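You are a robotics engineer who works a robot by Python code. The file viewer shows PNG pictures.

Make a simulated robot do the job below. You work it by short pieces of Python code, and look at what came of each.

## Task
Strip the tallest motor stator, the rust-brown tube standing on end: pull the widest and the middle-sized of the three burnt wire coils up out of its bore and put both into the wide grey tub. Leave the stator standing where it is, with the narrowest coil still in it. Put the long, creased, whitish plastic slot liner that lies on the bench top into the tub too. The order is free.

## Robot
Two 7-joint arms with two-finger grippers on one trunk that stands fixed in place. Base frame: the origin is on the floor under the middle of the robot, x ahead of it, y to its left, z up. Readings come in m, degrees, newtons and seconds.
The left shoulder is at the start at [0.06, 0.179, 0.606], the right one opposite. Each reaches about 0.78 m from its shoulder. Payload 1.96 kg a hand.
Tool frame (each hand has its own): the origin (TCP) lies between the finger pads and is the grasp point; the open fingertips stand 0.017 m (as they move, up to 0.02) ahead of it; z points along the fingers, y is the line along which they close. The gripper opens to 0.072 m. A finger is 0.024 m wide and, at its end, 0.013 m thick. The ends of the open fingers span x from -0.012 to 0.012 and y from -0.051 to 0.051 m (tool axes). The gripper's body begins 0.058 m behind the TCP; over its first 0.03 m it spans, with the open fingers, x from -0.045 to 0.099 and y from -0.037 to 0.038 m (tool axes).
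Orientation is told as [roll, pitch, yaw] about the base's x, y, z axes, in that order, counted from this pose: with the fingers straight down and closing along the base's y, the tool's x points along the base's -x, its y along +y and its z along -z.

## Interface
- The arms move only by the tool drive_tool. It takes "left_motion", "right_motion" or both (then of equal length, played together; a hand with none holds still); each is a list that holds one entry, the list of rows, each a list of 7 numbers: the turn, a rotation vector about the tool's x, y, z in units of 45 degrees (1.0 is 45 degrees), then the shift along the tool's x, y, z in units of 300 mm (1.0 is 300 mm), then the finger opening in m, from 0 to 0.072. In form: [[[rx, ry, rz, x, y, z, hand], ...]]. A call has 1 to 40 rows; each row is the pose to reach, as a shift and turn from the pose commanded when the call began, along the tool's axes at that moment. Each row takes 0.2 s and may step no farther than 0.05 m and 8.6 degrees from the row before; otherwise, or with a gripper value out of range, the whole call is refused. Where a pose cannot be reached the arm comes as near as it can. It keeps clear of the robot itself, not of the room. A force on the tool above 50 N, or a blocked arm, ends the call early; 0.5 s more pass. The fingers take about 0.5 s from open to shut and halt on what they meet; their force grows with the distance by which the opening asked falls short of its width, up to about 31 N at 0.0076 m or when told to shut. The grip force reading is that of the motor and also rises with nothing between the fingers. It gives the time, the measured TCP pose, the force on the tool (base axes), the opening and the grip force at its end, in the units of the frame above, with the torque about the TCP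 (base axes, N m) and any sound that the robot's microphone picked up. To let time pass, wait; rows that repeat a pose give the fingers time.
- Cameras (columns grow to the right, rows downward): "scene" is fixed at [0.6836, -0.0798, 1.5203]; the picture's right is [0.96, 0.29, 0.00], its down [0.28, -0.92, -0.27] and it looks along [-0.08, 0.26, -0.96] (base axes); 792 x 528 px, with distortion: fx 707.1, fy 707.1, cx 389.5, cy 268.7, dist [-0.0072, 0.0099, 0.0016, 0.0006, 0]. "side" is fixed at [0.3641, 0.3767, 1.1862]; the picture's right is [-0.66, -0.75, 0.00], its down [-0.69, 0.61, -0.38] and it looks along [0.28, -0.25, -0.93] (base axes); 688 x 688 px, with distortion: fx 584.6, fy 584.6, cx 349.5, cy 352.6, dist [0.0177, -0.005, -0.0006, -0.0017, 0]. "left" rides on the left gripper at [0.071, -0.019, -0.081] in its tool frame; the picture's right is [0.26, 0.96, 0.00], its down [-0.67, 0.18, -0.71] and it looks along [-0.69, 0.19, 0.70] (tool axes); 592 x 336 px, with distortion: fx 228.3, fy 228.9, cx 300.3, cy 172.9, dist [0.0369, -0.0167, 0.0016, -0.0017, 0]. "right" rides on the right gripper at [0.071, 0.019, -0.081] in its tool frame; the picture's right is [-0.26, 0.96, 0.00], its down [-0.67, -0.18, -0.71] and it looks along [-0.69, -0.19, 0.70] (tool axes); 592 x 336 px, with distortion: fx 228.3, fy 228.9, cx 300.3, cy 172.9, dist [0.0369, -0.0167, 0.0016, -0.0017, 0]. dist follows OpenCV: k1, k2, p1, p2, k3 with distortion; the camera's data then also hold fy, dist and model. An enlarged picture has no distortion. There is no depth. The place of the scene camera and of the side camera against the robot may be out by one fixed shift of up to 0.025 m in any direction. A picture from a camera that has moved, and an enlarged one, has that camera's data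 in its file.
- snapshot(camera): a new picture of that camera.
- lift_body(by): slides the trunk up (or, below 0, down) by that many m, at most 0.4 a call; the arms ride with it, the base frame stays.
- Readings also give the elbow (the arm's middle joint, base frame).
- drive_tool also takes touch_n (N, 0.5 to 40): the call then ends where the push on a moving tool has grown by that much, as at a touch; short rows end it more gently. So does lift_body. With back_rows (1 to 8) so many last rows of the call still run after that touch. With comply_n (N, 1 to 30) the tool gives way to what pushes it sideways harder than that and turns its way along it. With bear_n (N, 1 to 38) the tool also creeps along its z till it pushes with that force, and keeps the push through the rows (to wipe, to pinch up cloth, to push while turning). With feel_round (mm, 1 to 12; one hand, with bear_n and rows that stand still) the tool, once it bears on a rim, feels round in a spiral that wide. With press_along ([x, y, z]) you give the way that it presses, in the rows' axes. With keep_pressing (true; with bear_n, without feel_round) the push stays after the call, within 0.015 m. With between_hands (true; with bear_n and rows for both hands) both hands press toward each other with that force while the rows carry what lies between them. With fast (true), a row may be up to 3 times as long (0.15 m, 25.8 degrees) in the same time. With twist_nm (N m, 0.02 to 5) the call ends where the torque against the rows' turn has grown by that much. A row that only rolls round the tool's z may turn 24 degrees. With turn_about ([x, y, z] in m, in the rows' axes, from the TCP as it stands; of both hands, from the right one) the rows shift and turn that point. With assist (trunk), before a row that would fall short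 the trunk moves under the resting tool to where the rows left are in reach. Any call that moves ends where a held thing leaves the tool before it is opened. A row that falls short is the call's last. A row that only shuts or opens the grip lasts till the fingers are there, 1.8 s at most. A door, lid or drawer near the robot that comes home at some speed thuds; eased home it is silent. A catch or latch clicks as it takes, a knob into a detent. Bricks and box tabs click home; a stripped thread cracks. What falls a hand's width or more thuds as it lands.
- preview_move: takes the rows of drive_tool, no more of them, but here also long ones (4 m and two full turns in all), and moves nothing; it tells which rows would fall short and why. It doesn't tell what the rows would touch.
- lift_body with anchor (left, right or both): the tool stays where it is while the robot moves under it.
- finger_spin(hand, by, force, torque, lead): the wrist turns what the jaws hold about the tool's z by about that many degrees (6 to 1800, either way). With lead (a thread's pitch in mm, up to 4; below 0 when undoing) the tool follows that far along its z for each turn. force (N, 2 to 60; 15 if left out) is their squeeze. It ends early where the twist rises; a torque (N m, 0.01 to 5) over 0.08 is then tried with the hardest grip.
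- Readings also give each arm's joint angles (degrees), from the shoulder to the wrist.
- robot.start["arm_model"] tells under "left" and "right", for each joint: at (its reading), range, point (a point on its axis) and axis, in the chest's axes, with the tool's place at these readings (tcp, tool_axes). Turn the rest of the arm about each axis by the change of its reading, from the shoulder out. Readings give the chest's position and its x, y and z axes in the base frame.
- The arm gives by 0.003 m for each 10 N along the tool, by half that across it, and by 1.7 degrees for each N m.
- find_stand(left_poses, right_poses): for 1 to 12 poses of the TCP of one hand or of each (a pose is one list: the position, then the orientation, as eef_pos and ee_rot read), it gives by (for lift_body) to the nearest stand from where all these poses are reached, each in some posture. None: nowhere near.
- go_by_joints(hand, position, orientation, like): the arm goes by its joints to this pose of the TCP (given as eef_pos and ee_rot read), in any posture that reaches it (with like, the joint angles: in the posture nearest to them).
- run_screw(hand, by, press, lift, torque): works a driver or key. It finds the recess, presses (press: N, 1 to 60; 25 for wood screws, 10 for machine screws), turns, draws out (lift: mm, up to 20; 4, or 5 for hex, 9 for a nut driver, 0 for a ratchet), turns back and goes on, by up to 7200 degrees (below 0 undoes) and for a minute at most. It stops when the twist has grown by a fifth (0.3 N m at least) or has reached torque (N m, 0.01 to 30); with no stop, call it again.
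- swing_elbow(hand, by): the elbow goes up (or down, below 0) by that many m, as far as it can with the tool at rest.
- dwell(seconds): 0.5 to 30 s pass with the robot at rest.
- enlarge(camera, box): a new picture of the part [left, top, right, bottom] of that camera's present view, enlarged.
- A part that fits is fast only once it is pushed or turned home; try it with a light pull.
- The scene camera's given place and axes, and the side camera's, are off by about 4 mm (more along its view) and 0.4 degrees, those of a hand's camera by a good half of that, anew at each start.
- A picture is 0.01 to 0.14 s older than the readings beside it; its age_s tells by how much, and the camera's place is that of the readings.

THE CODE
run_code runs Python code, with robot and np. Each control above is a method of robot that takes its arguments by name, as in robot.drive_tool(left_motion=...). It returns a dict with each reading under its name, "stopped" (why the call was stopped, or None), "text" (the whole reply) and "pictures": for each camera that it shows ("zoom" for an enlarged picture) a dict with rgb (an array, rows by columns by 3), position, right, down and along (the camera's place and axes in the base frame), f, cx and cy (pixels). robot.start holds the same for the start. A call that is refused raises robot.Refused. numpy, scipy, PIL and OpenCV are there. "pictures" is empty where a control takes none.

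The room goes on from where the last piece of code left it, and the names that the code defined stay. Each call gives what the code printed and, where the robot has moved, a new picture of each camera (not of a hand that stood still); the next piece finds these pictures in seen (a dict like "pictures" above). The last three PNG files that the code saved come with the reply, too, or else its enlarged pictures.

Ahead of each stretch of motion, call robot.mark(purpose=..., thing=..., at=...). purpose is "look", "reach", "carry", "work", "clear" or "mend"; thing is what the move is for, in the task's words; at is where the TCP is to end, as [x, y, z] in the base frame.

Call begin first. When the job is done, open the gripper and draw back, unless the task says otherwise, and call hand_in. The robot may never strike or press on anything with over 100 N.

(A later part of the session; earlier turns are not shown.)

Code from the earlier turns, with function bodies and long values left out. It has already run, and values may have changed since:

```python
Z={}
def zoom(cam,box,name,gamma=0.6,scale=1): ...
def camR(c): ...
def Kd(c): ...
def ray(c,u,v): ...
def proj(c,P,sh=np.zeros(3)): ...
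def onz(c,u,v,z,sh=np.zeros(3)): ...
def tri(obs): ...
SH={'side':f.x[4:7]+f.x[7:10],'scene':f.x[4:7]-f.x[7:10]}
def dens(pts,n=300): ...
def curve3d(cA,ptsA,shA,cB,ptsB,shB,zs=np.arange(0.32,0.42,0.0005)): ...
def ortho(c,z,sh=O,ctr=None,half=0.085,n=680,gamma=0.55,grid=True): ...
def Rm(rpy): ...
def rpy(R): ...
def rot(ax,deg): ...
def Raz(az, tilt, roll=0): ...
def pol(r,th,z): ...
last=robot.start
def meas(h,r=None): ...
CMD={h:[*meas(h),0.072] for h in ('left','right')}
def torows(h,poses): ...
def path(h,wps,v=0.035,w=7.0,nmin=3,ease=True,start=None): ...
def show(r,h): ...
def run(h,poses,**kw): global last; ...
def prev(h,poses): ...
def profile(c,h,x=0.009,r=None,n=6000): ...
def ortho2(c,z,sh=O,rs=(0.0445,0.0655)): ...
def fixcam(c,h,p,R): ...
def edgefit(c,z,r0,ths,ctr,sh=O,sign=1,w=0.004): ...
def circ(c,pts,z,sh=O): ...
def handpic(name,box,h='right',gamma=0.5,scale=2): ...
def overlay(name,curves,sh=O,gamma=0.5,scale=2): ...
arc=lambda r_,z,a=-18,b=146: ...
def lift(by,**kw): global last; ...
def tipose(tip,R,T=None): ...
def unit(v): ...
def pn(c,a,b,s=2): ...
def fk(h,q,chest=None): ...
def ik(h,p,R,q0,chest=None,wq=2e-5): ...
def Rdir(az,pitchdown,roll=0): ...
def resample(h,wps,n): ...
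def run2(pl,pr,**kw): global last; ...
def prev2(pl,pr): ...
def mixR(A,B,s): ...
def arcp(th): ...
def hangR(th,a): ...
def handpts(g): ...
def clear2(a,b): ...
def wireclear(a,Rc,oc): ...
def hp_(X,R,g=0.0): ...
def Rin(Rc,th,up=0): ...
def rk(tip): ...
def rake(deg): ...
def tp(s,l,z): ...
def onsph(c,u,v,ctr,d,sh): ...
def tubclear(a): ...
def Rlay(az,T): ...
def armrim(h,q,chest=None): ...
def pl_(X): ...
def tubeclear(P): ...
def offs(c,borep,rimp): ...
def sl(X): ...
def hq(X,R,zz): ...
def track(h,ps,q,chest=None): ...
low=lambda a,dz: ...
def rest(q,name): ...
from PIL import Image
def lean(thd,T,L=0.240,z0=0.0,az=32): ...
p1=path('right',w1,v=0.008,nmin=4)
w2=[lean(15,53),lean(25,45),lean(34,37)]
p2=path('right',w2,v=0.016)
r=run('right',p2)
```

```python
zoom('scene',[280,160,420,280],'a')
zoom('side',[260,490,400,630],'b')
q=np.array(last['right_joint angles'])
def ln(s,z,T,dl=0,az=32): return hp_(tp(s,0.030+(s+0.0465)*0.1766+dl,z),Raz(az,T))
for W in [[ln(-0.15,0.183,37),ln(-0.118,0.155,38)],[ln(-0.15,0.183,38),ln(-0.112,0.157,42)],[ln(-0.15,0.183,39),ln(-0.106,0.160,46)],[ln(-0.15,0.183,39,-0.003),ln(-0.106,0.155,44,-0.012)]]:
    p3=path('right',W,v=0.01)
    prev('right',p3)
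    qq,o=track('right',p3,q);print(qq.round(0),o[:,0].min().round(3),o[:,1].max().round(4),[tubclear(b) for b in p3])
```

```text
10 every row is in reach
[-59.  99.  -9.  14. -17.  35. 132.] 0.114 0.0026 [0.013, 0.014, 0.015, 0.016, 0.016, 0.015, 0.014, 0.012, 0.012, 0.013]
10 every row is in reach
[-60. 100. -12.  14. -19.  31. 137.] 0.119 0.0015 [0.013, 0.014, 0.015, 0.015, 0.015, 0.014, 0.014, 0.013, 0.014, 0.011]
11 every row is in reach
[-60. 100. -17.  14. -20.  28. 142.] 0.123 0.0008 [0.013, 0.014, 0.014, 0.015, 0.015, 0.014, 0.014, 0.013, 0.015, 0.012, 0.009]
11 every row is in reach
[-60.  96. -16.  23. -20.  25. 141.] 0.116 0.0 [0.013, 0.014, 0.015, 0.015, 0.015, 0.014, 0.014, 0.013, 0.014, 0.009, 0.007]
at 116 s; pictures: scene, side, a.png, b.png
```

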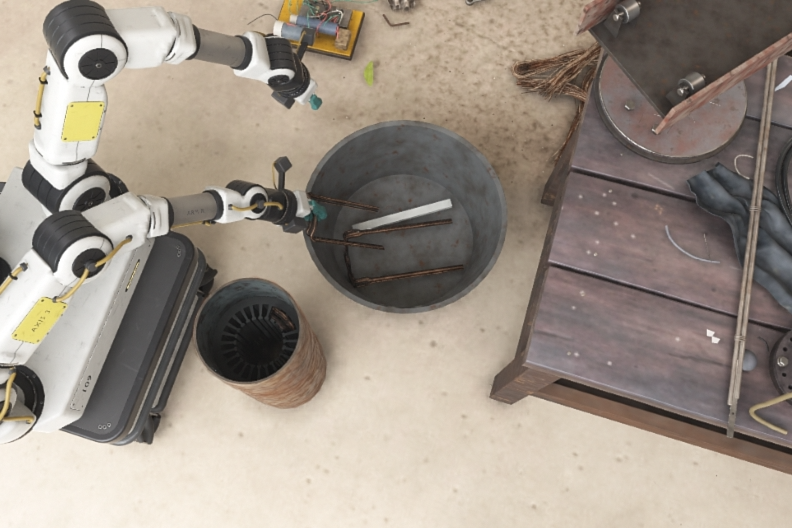

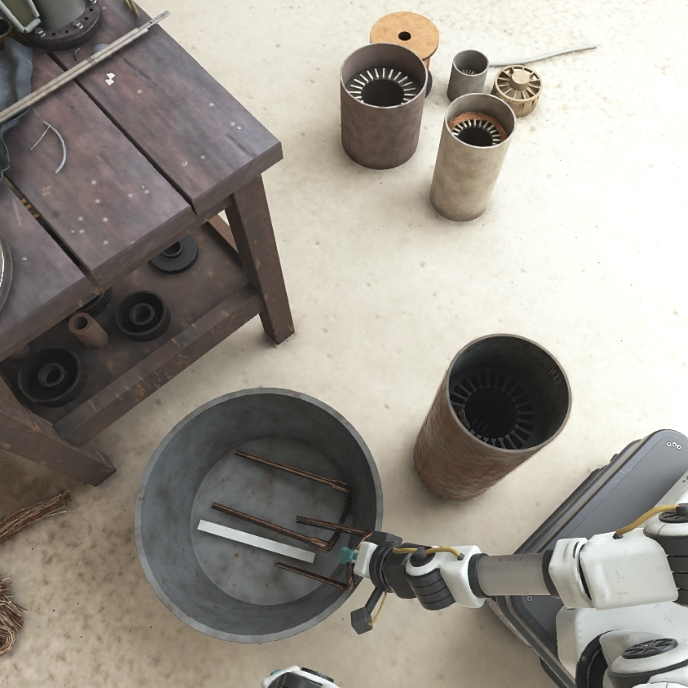

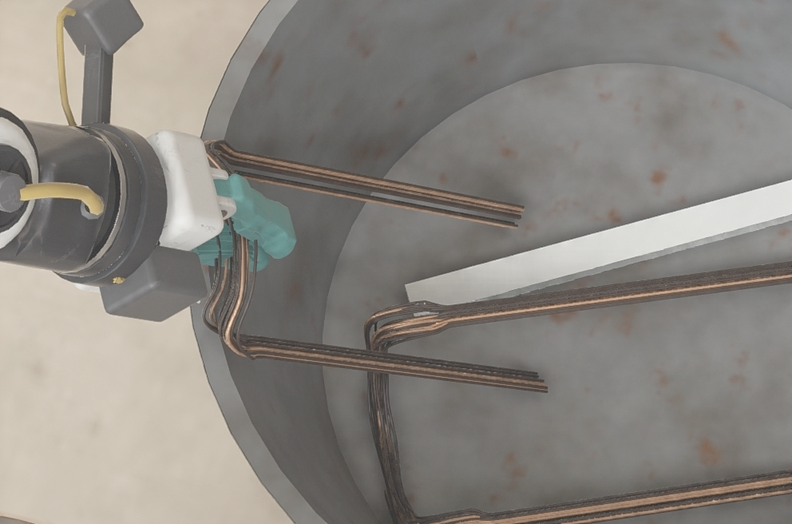

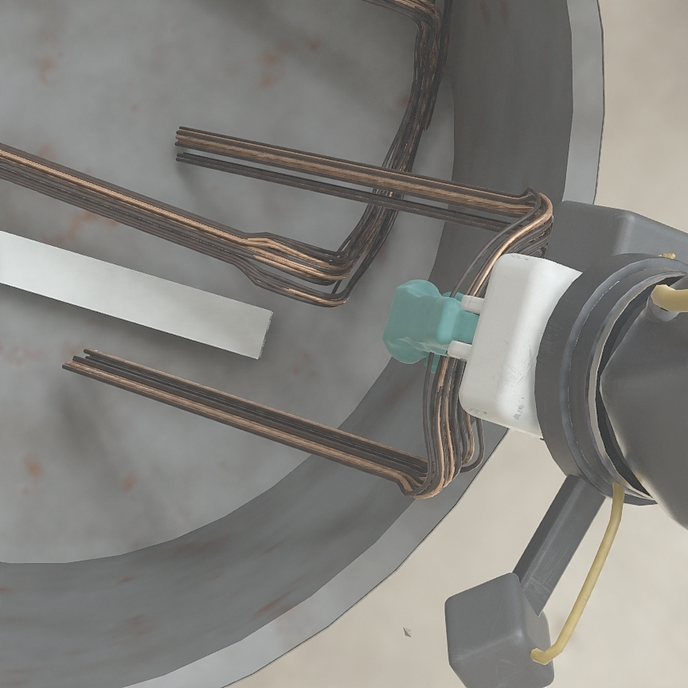

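```python
p3=path('right',[ln(-0.15,0.185,38),ln(-0.110,0.157,42,-0.005)],v=0.01)
prev('right',p3)
r=run('right',p3,touch_n=8)
zoom('scene',[280,160,440,280],'a')
zoom('side',[230,470,400,630],'b')
```

```text
10 every row is in reach
t 120.0 stop None {'eef_pos': [0.4671, 0.3613, 0.1522], 'ee_rot': [41.8, -0.1, -57.9], 'force': [-0.8, 0.0, 0.1], 'moment': [0.02, 0.0, 0.02], 'finger_gap': 0.0, 'gripper_force': 27.2, 'joint angles': [-60.9, 94.1, -14.0, 24.2, -18.7, 26.8, 138.5], 'elbow': [0.1977, 0.0484, 0.4096]} chest z 0.4613
{"right joints allow a turn about the tool's z of": [20.0, -320.0]}
at 120 s; pictures: scene, right, side, a.png, b.png
```

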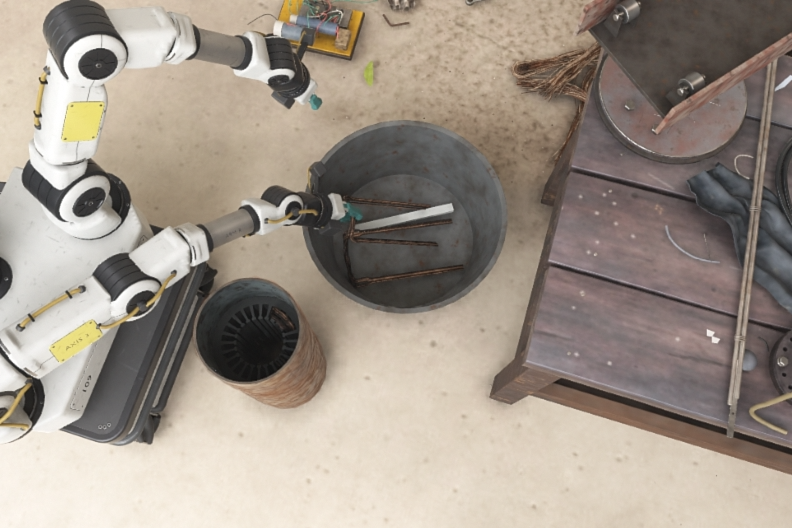

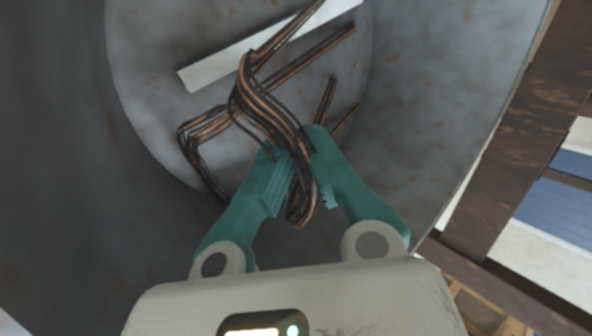

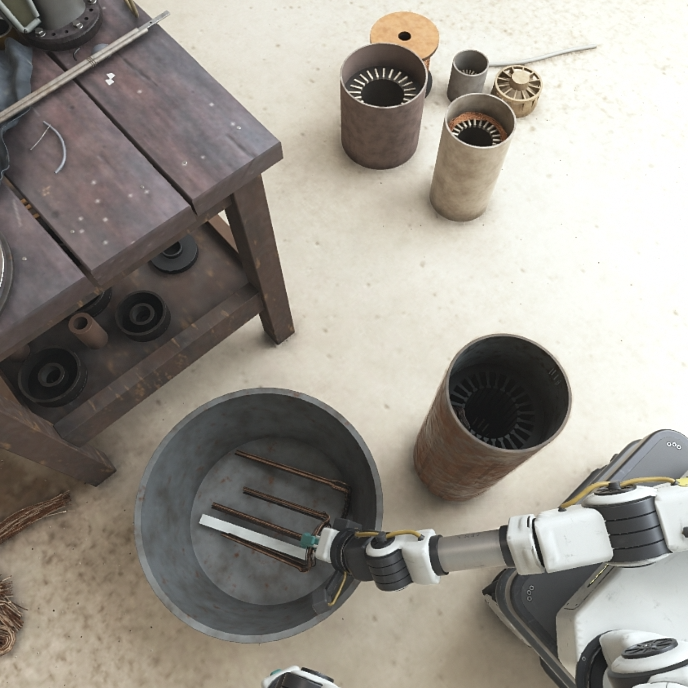

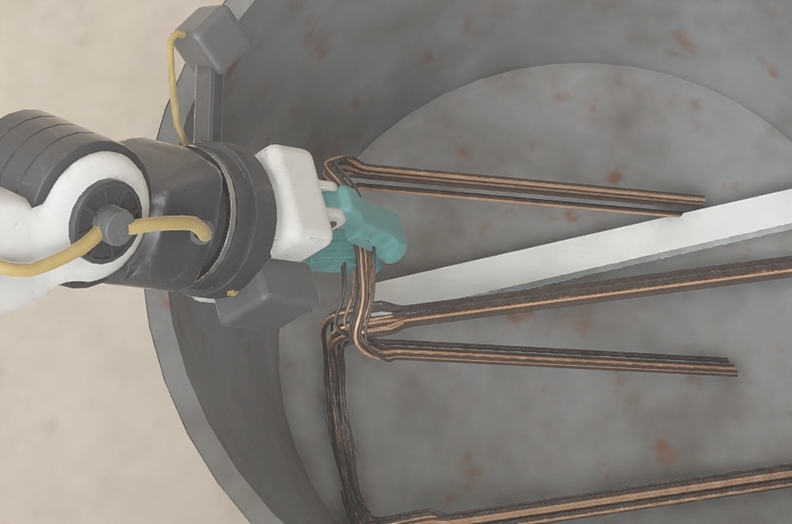

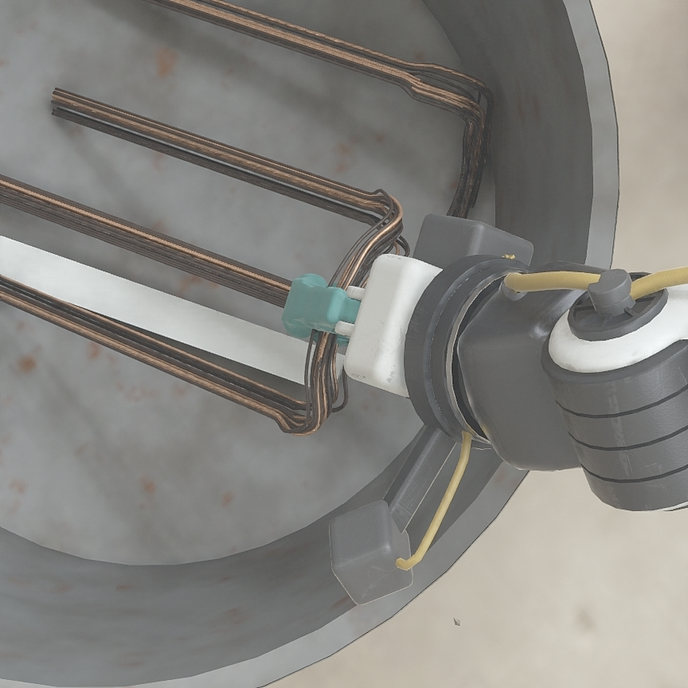

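```python
X,e=tri([(Z['a'],737,370,SH['scene']),(Z['b'],53,97,SH['side'])]);print(sl(X),e)
q=np.array(last['right_joint angles'])
res=[]
for z in [0.15,0.14,0.13,0.12,0.11]:
    best=None
    for s in np.arange(-0.16,-0.105,0.005):
        for T in [10,15,20,25,30,35,40]:
            for dl in [-0.005,-0.015,-0.025]:
                a=ln(s,z,T,dl)
                c=min(tubclear(a),tubclear((a[0],a[1],0.036)))
                if c<0.006: continue
                qq,e=ik('right',a[0],a[1],q,None)
                if e<0.001 and (best is None or c>best[0]): best=(c,round(s,3),T,dl,round(armrim('right',qq),3),qq.round(0))
    print(z,best)
print(CMD['left'][0])
```

```text
(0.079, -0.021, 0.001) [0.0003, 0.0003]
0.15 (0.013, np.float64(-0.125), 30, -0.025, np.float64(0.093), array([-56.,  94.,  -4.,  21., -13.,  38., 124.]))
0.14 None
0.13 None
0.12 None
0.11 None
[0.33   0.52   0.2993]
at 120 s; pictures: none, as the robot has not moved
```

```python
p,R,_=CMD['right']
print([tubclear((p,R,g)) for g in (0.02,0.04,0.05,0.06)])
END=np.array([0.43,0.30,0.31])
pc=path('right',[(p-R[:,2]*0.04+[0,0,0.012],R,0.05),(END,Raz(32,35),0.05)],v=0.03,start=(p,R,0.05))
prev('right',pc)
qq,o=track('right',pc,q);print(qq.round(0),o[:,0].round(3),o[:,1].max().round(4),[tubclear(b) for b in pc],clear2(pc[-1],CMD['left']))
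robot.mark(purpose='clear',thing='middle-sized burnt wire coil',at=[float(x) for x in END])
r=run('right',[(p,R,g) for g in (0.014,0.026,0.038,0.05)])
zoom('scene',[280,160,460,290],'a')
zoom('side',[200,450,400,630],'b')
```

```text
[0.011, 0.011, 0.011, 0.011]
8 every row is in reach
[-63.  50.  -9.  75. -18.  25. 131.] [0.118 0.128 0.133 0.132 0.13  0.129 0.129 0.13 ] 0.0 [0.017, 0.022, 0.029, 0.038, 0.051, 0.073, 0.091, 0.101] 0.0834694978258327
t 122.0 stop None {'eef_pos': [0.467, 0.3617, 0.1526], 'ee_rot': [41.9, 0.1, -58.0], 'force': [0.1, 0.0, -1.1], 'mean force': [-0.22, -0.08, -1.11], 'moment': [-0.04, 0.0, 0.0], 'finger_gap': 0.0502, 'gripper_force': 0.4, 'joint angles': [-60.8, 94.2, -13.9, 24.0, -18.6, 27.0, 138.4], 'elbow': [0.1977, 0.0484, 0.4096]} chest z 0.4613
{'left_mean force': [0.19, 0.04, -0.02], 'right_mean force': [-0.22, -0.08, -1.11], "right joints allow a turn about the tool's z of": [20.0, -320.0]}
at 122 s; pictures: scene, right, side, a.png, b.png
```

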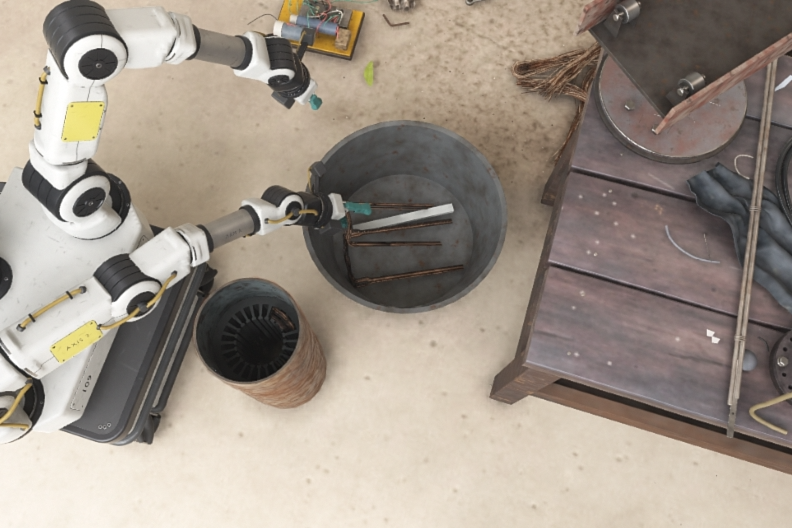

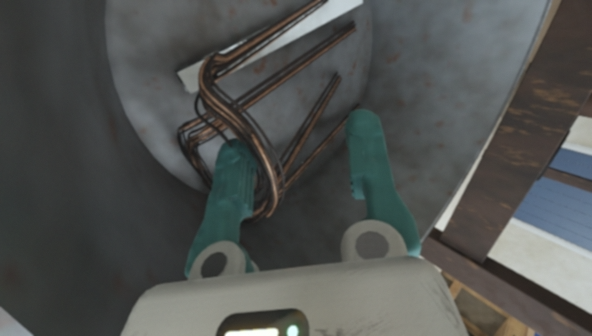

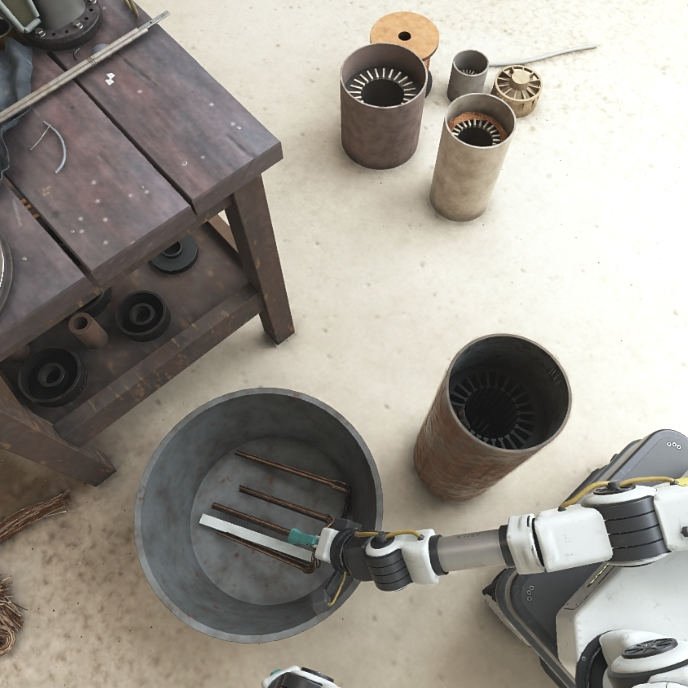

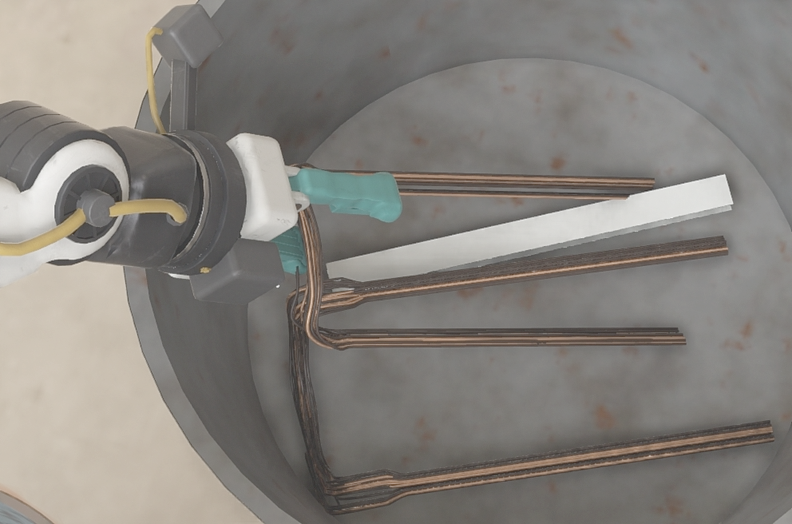

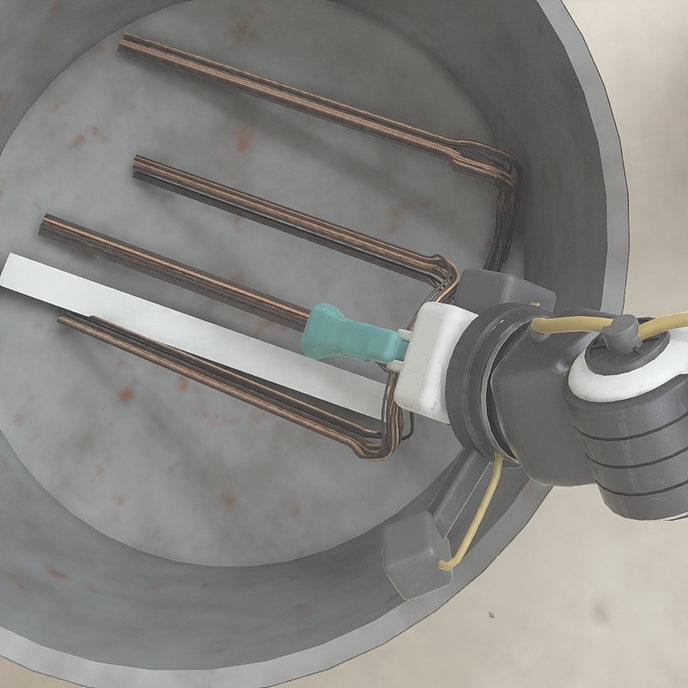

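```python
pa=[(p-R[:,2]*d+np.array([0,0,u]),R,g) for d,u,g in [(0.003,0,0.061),(0.009,0,0.072),(0.018,0,0.072),(0.028,0.001,0.072),(0.036,0.004,0.072)]]
cl=[tubclear(a) for a in pa];print(cl)
END=np.array([0.435,0.285,0.32])
pc=path('right',[(pa[-1][0]+[0,-0.005,0.05],R,0.066),(END,Raz(32,35),0.06)],v=0.035,start=pa[-1])
qq,o=track('right',pa+pc,q);print(qq.round(0),o[:,0].round(3),o[:,1].max().round(4),[tubclear(b) for b in pc],clear2(pc[-1],CMD['left']))
prev('right',pa+pc)
if min(cl)>=0.007:
    robot.mark(purpose='clear',thing='middle-sized burnt wire coil',at=[float(x) for x in END])
    r=run('right',pa)
```

```text
[0.013, 0.016, 0.016, 0.018, 0.018]
[-61.  47.  -9.  78. -18.  24. 129.] [0.116 0.118 0.122 0.127 0.13  0.13  0.13  0.13  0.129 0.126 0.124 0.122] 0.0 [0.024, 0.035, 0.05, 0.067, 0.085, 0.1, 0.108] 0.09684532613765227
12 every row is in reach
t 123.3 stop None {'eef_pos': [0.4467, 0.3495, 0.1824], 'ee_rot': [41.9, 0.1, -58.0], 'force': [0.2, -0.5, -0.9], 'moment': [-0.03, -0.02, -0.02], 'finger_gap': 0.0716, 'gripper_force': 0.0, 'joint angles': [-67.6, 77.9, -18.8, 51.6, -19.4, 17.0, 144.2], 'elbow': [0.1722, 0.0691, 0.487]} chest z 0.4613
{"right joints allow a turn about the tool's z of": [50.0, -340.0]}
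at 123 s; pictures: scene, right, side
```

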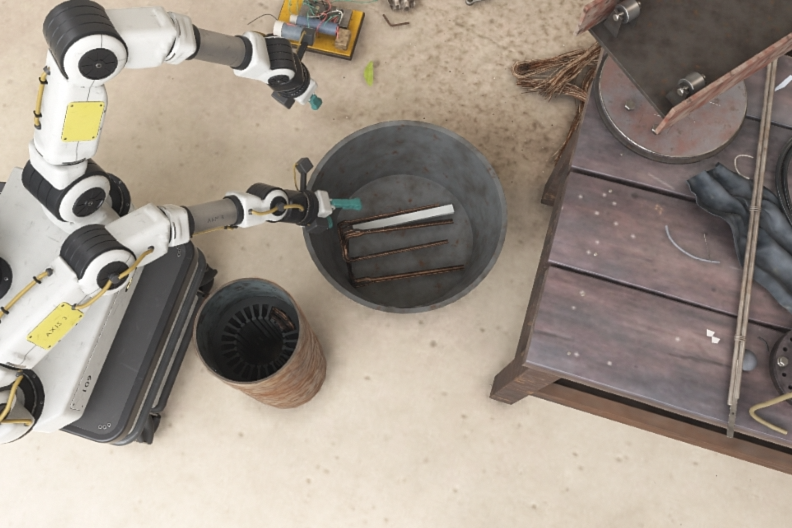

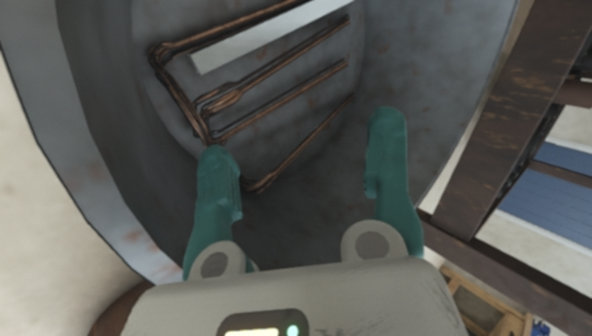

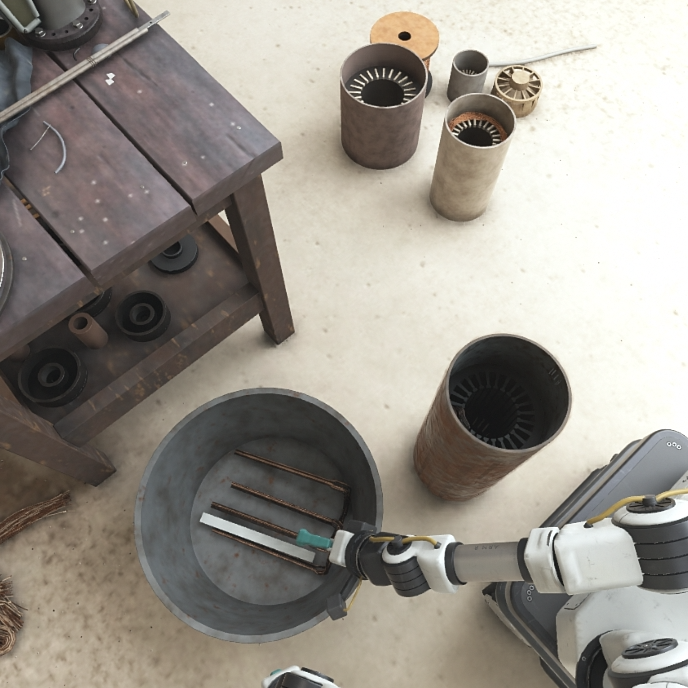

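```python
print(r['text'][-300:])
pc=path('right',[(pa[-1][0]+[0,-0.005,0.05],R,0.072),(END,Raz(32,35),0.072)],v=0.035)
r=run('right',pc)
zoom('scene',[250,90,515,320],'a')
zoom('side',[130,385,430,685],'b')
zoom('scene',[185,270,335,415],'c',gamma=0.5)
print(r['text'])
```

```text
, -18.8, 51.6, -19.4, 17.0, 144.2]
right_elbow: [0.1722, 0.0691, 0.487]
right joints allow a turn about the tool's z of: [50.0, -340.0]
trunk travel left (down, up): [-0.005, 0.985]
chest position: [0.0002, 0.0006, 0.4613]
chest axes: [[1.0, 0.0, -0.0012], [0.0, 1.0, -0.0023], [0.0012, 0.0023, 1.0]]
t 125.8 stop None {'eef_pos': [0.4359, 0.2844, 0.3196], 'ee_rot': [35.1, -0.1, -57.7], 'force': [-0.7, 0.0, -0.5], 'moment': [-0.02, 0.03, 0.02], 'finger_gap': 0.0716, 'gripper_force': 0.2, 'joint angles': [-61.4, 46.0, -9.6, 79.0, -16.8, 23.9, 127.8], 'elbow': [0.1672, 0.0083, 0.6233]} chest z 0.4613
{"right joints allow a turn about the tool's z of": [90.0, -330.0]}
t: 125.8
left_eef_pos: [0.3289, 0.5199, 0.299]
left_ee_rot: [-0.3, 15.0, -110.2]
left_force: [1.3, 0.4, -0.3]
left_moment: [-0.01, -0.01, -0.02]
left_finger_gap: 0.0319
left_gripper_force: 0.0
left_joint angles: [64.9, 27.2, 17.9, 111.0, -26.6, 31.2, -138.6]
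left_elbow: [0.1326, 0.3136, 0.6834]
right_eef_pos: [0.4359, 0.2844, 0.3196]
right_ee_rot: [35.1, -0.1, -57.7]
right_force: [-0.7, 0.0, -0.5]
right_moment: [-0.02, 0.03, 0.02]
right_finger_gap: 0.0716
right_gripper_force: 0.2
right_joint angles: [-61.4, 46.0, -9.6, 79.0, -16.8, 23.9, 127.8]
right_elbow: [0.1672, 0.0083, 0.6233]
right joints allow a turn about the tool's z of: [90.0, -330.0]
trunk travel left (down, up): [-0.005, 0.985]
chest position: [0.0002, 0.0005, 0.4613]
chest axes: [[1.0, 0.0, -0.0013], [0.0, 1.0, -0.0021], [0.0013, 0.0021, 1.0]]
at 126 s; pictures: scene, right, side, a.png, b.png, c.png
```

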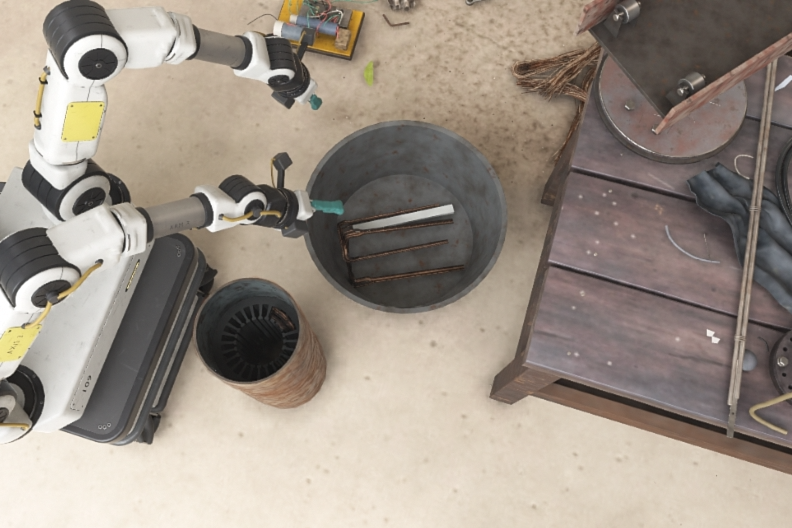

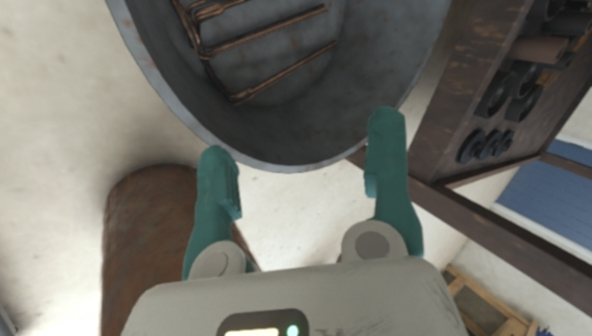

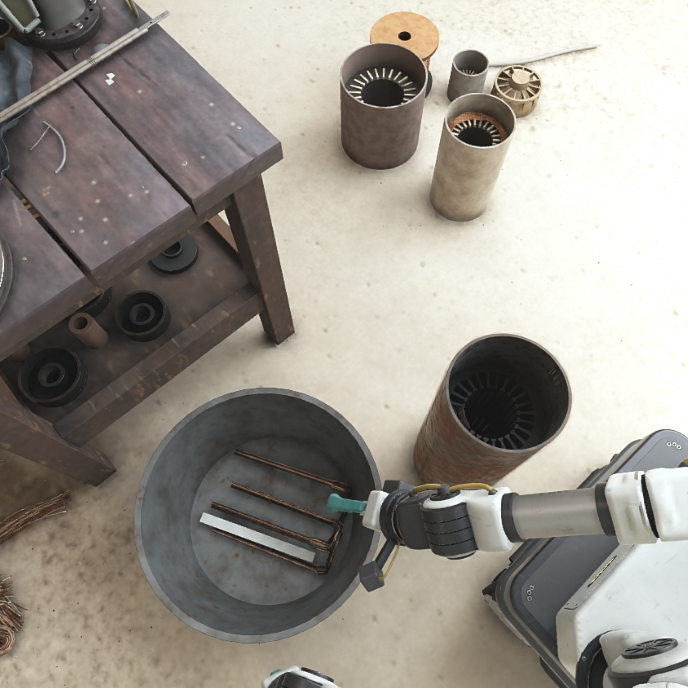

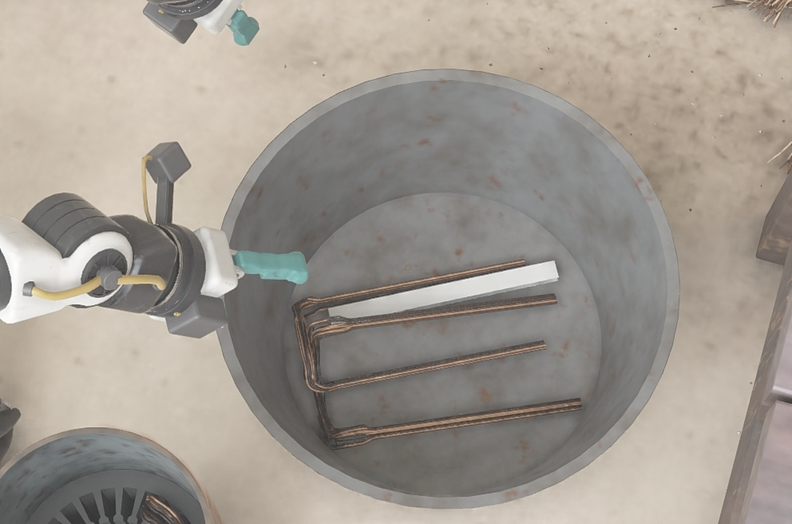

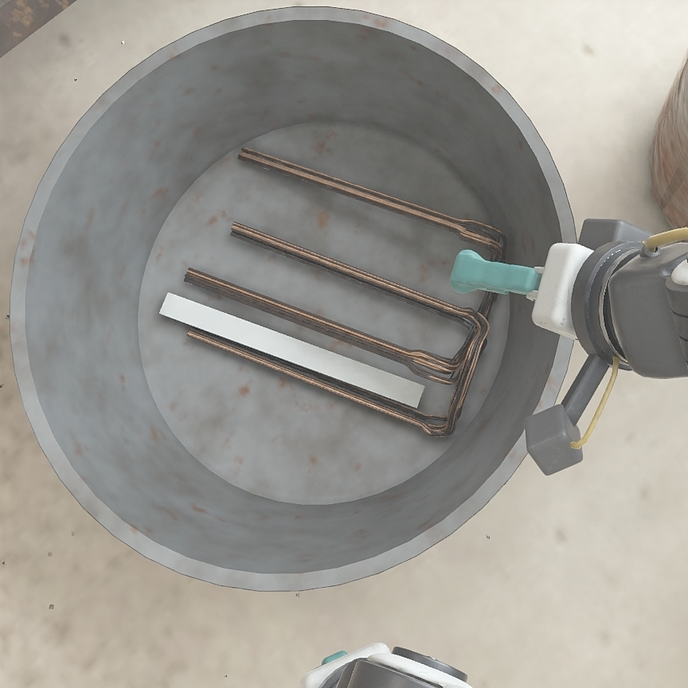

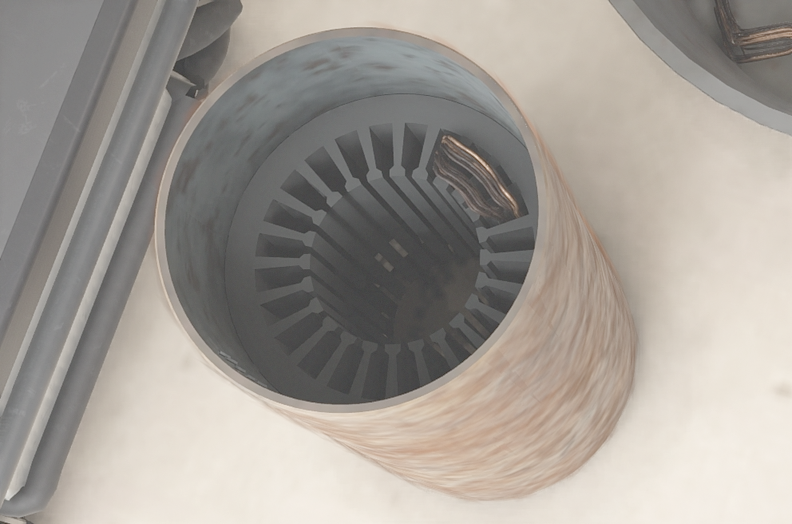

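```python
for c in ['scene','side']:
    a=robot.start['pictures'][c]['rgb'];b=robot.snapshot(camera=c)['pictures'][c]['rgb']
    Image.fromarray(np.hstack([a,b])).save('cmp_'+c+'.png')
```

```text
at 126 s; pictures: cmp_scene.png, cmp_side.png
```

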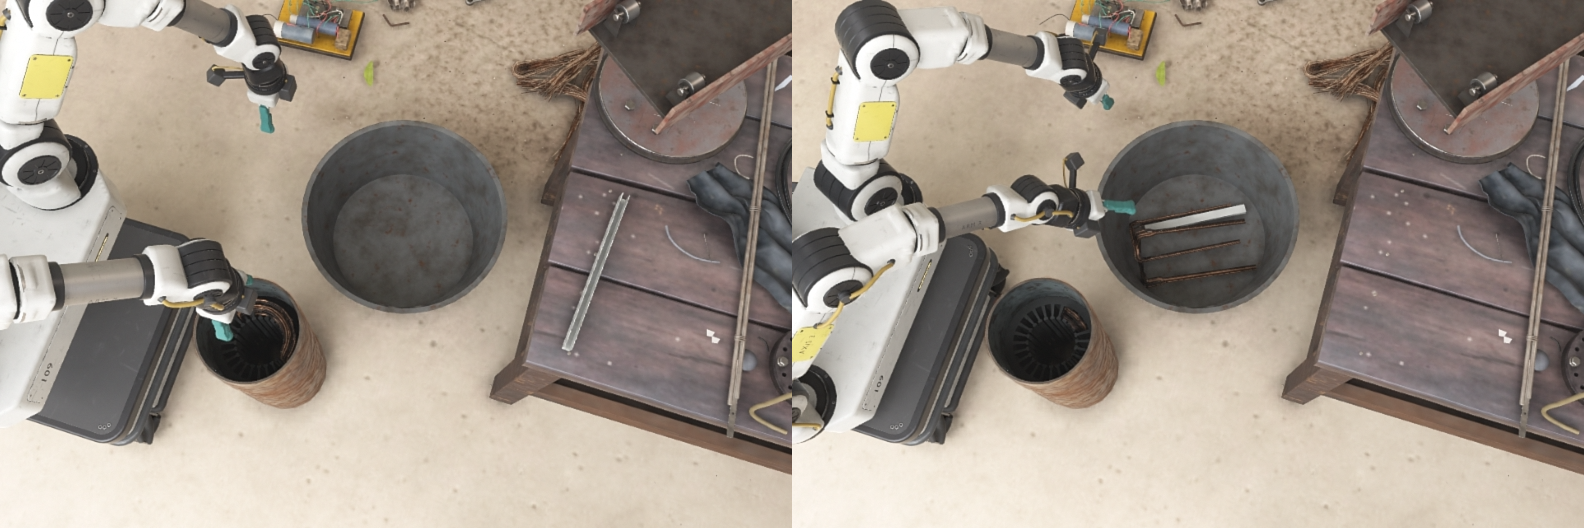

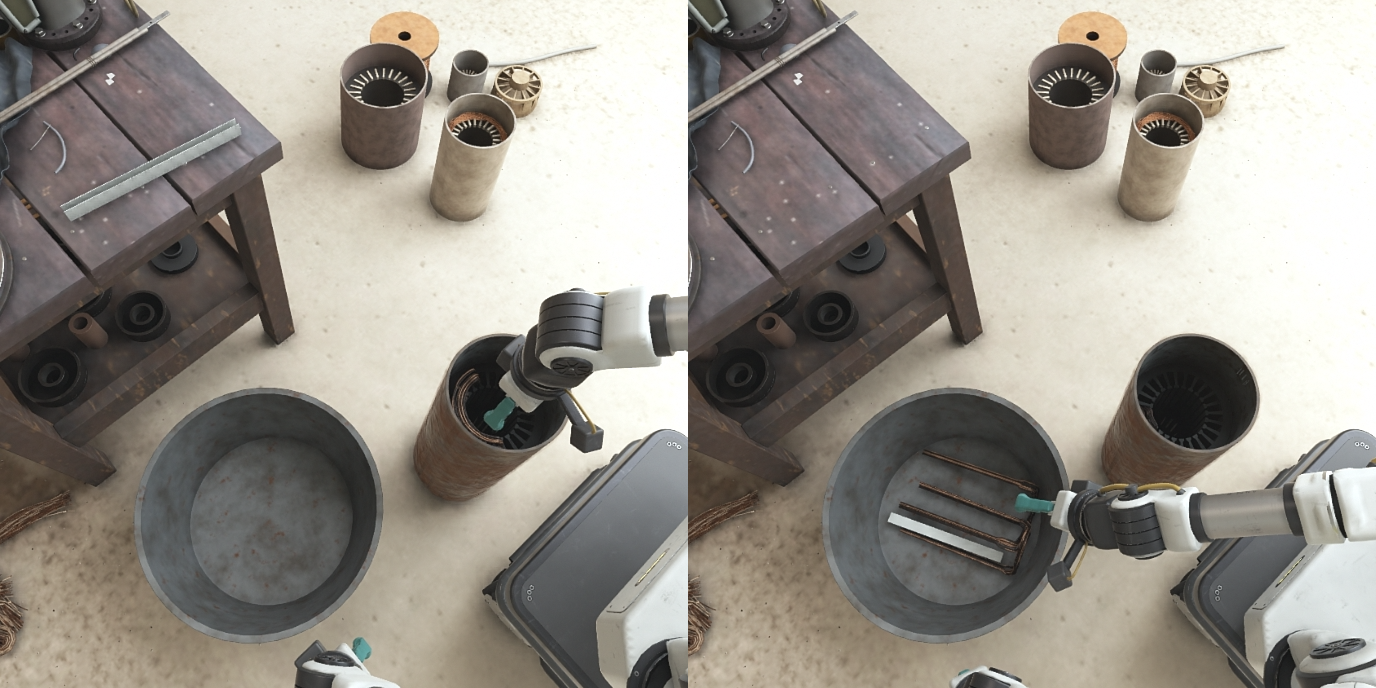

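Request:
hand_in()

```text
Handed in.
```

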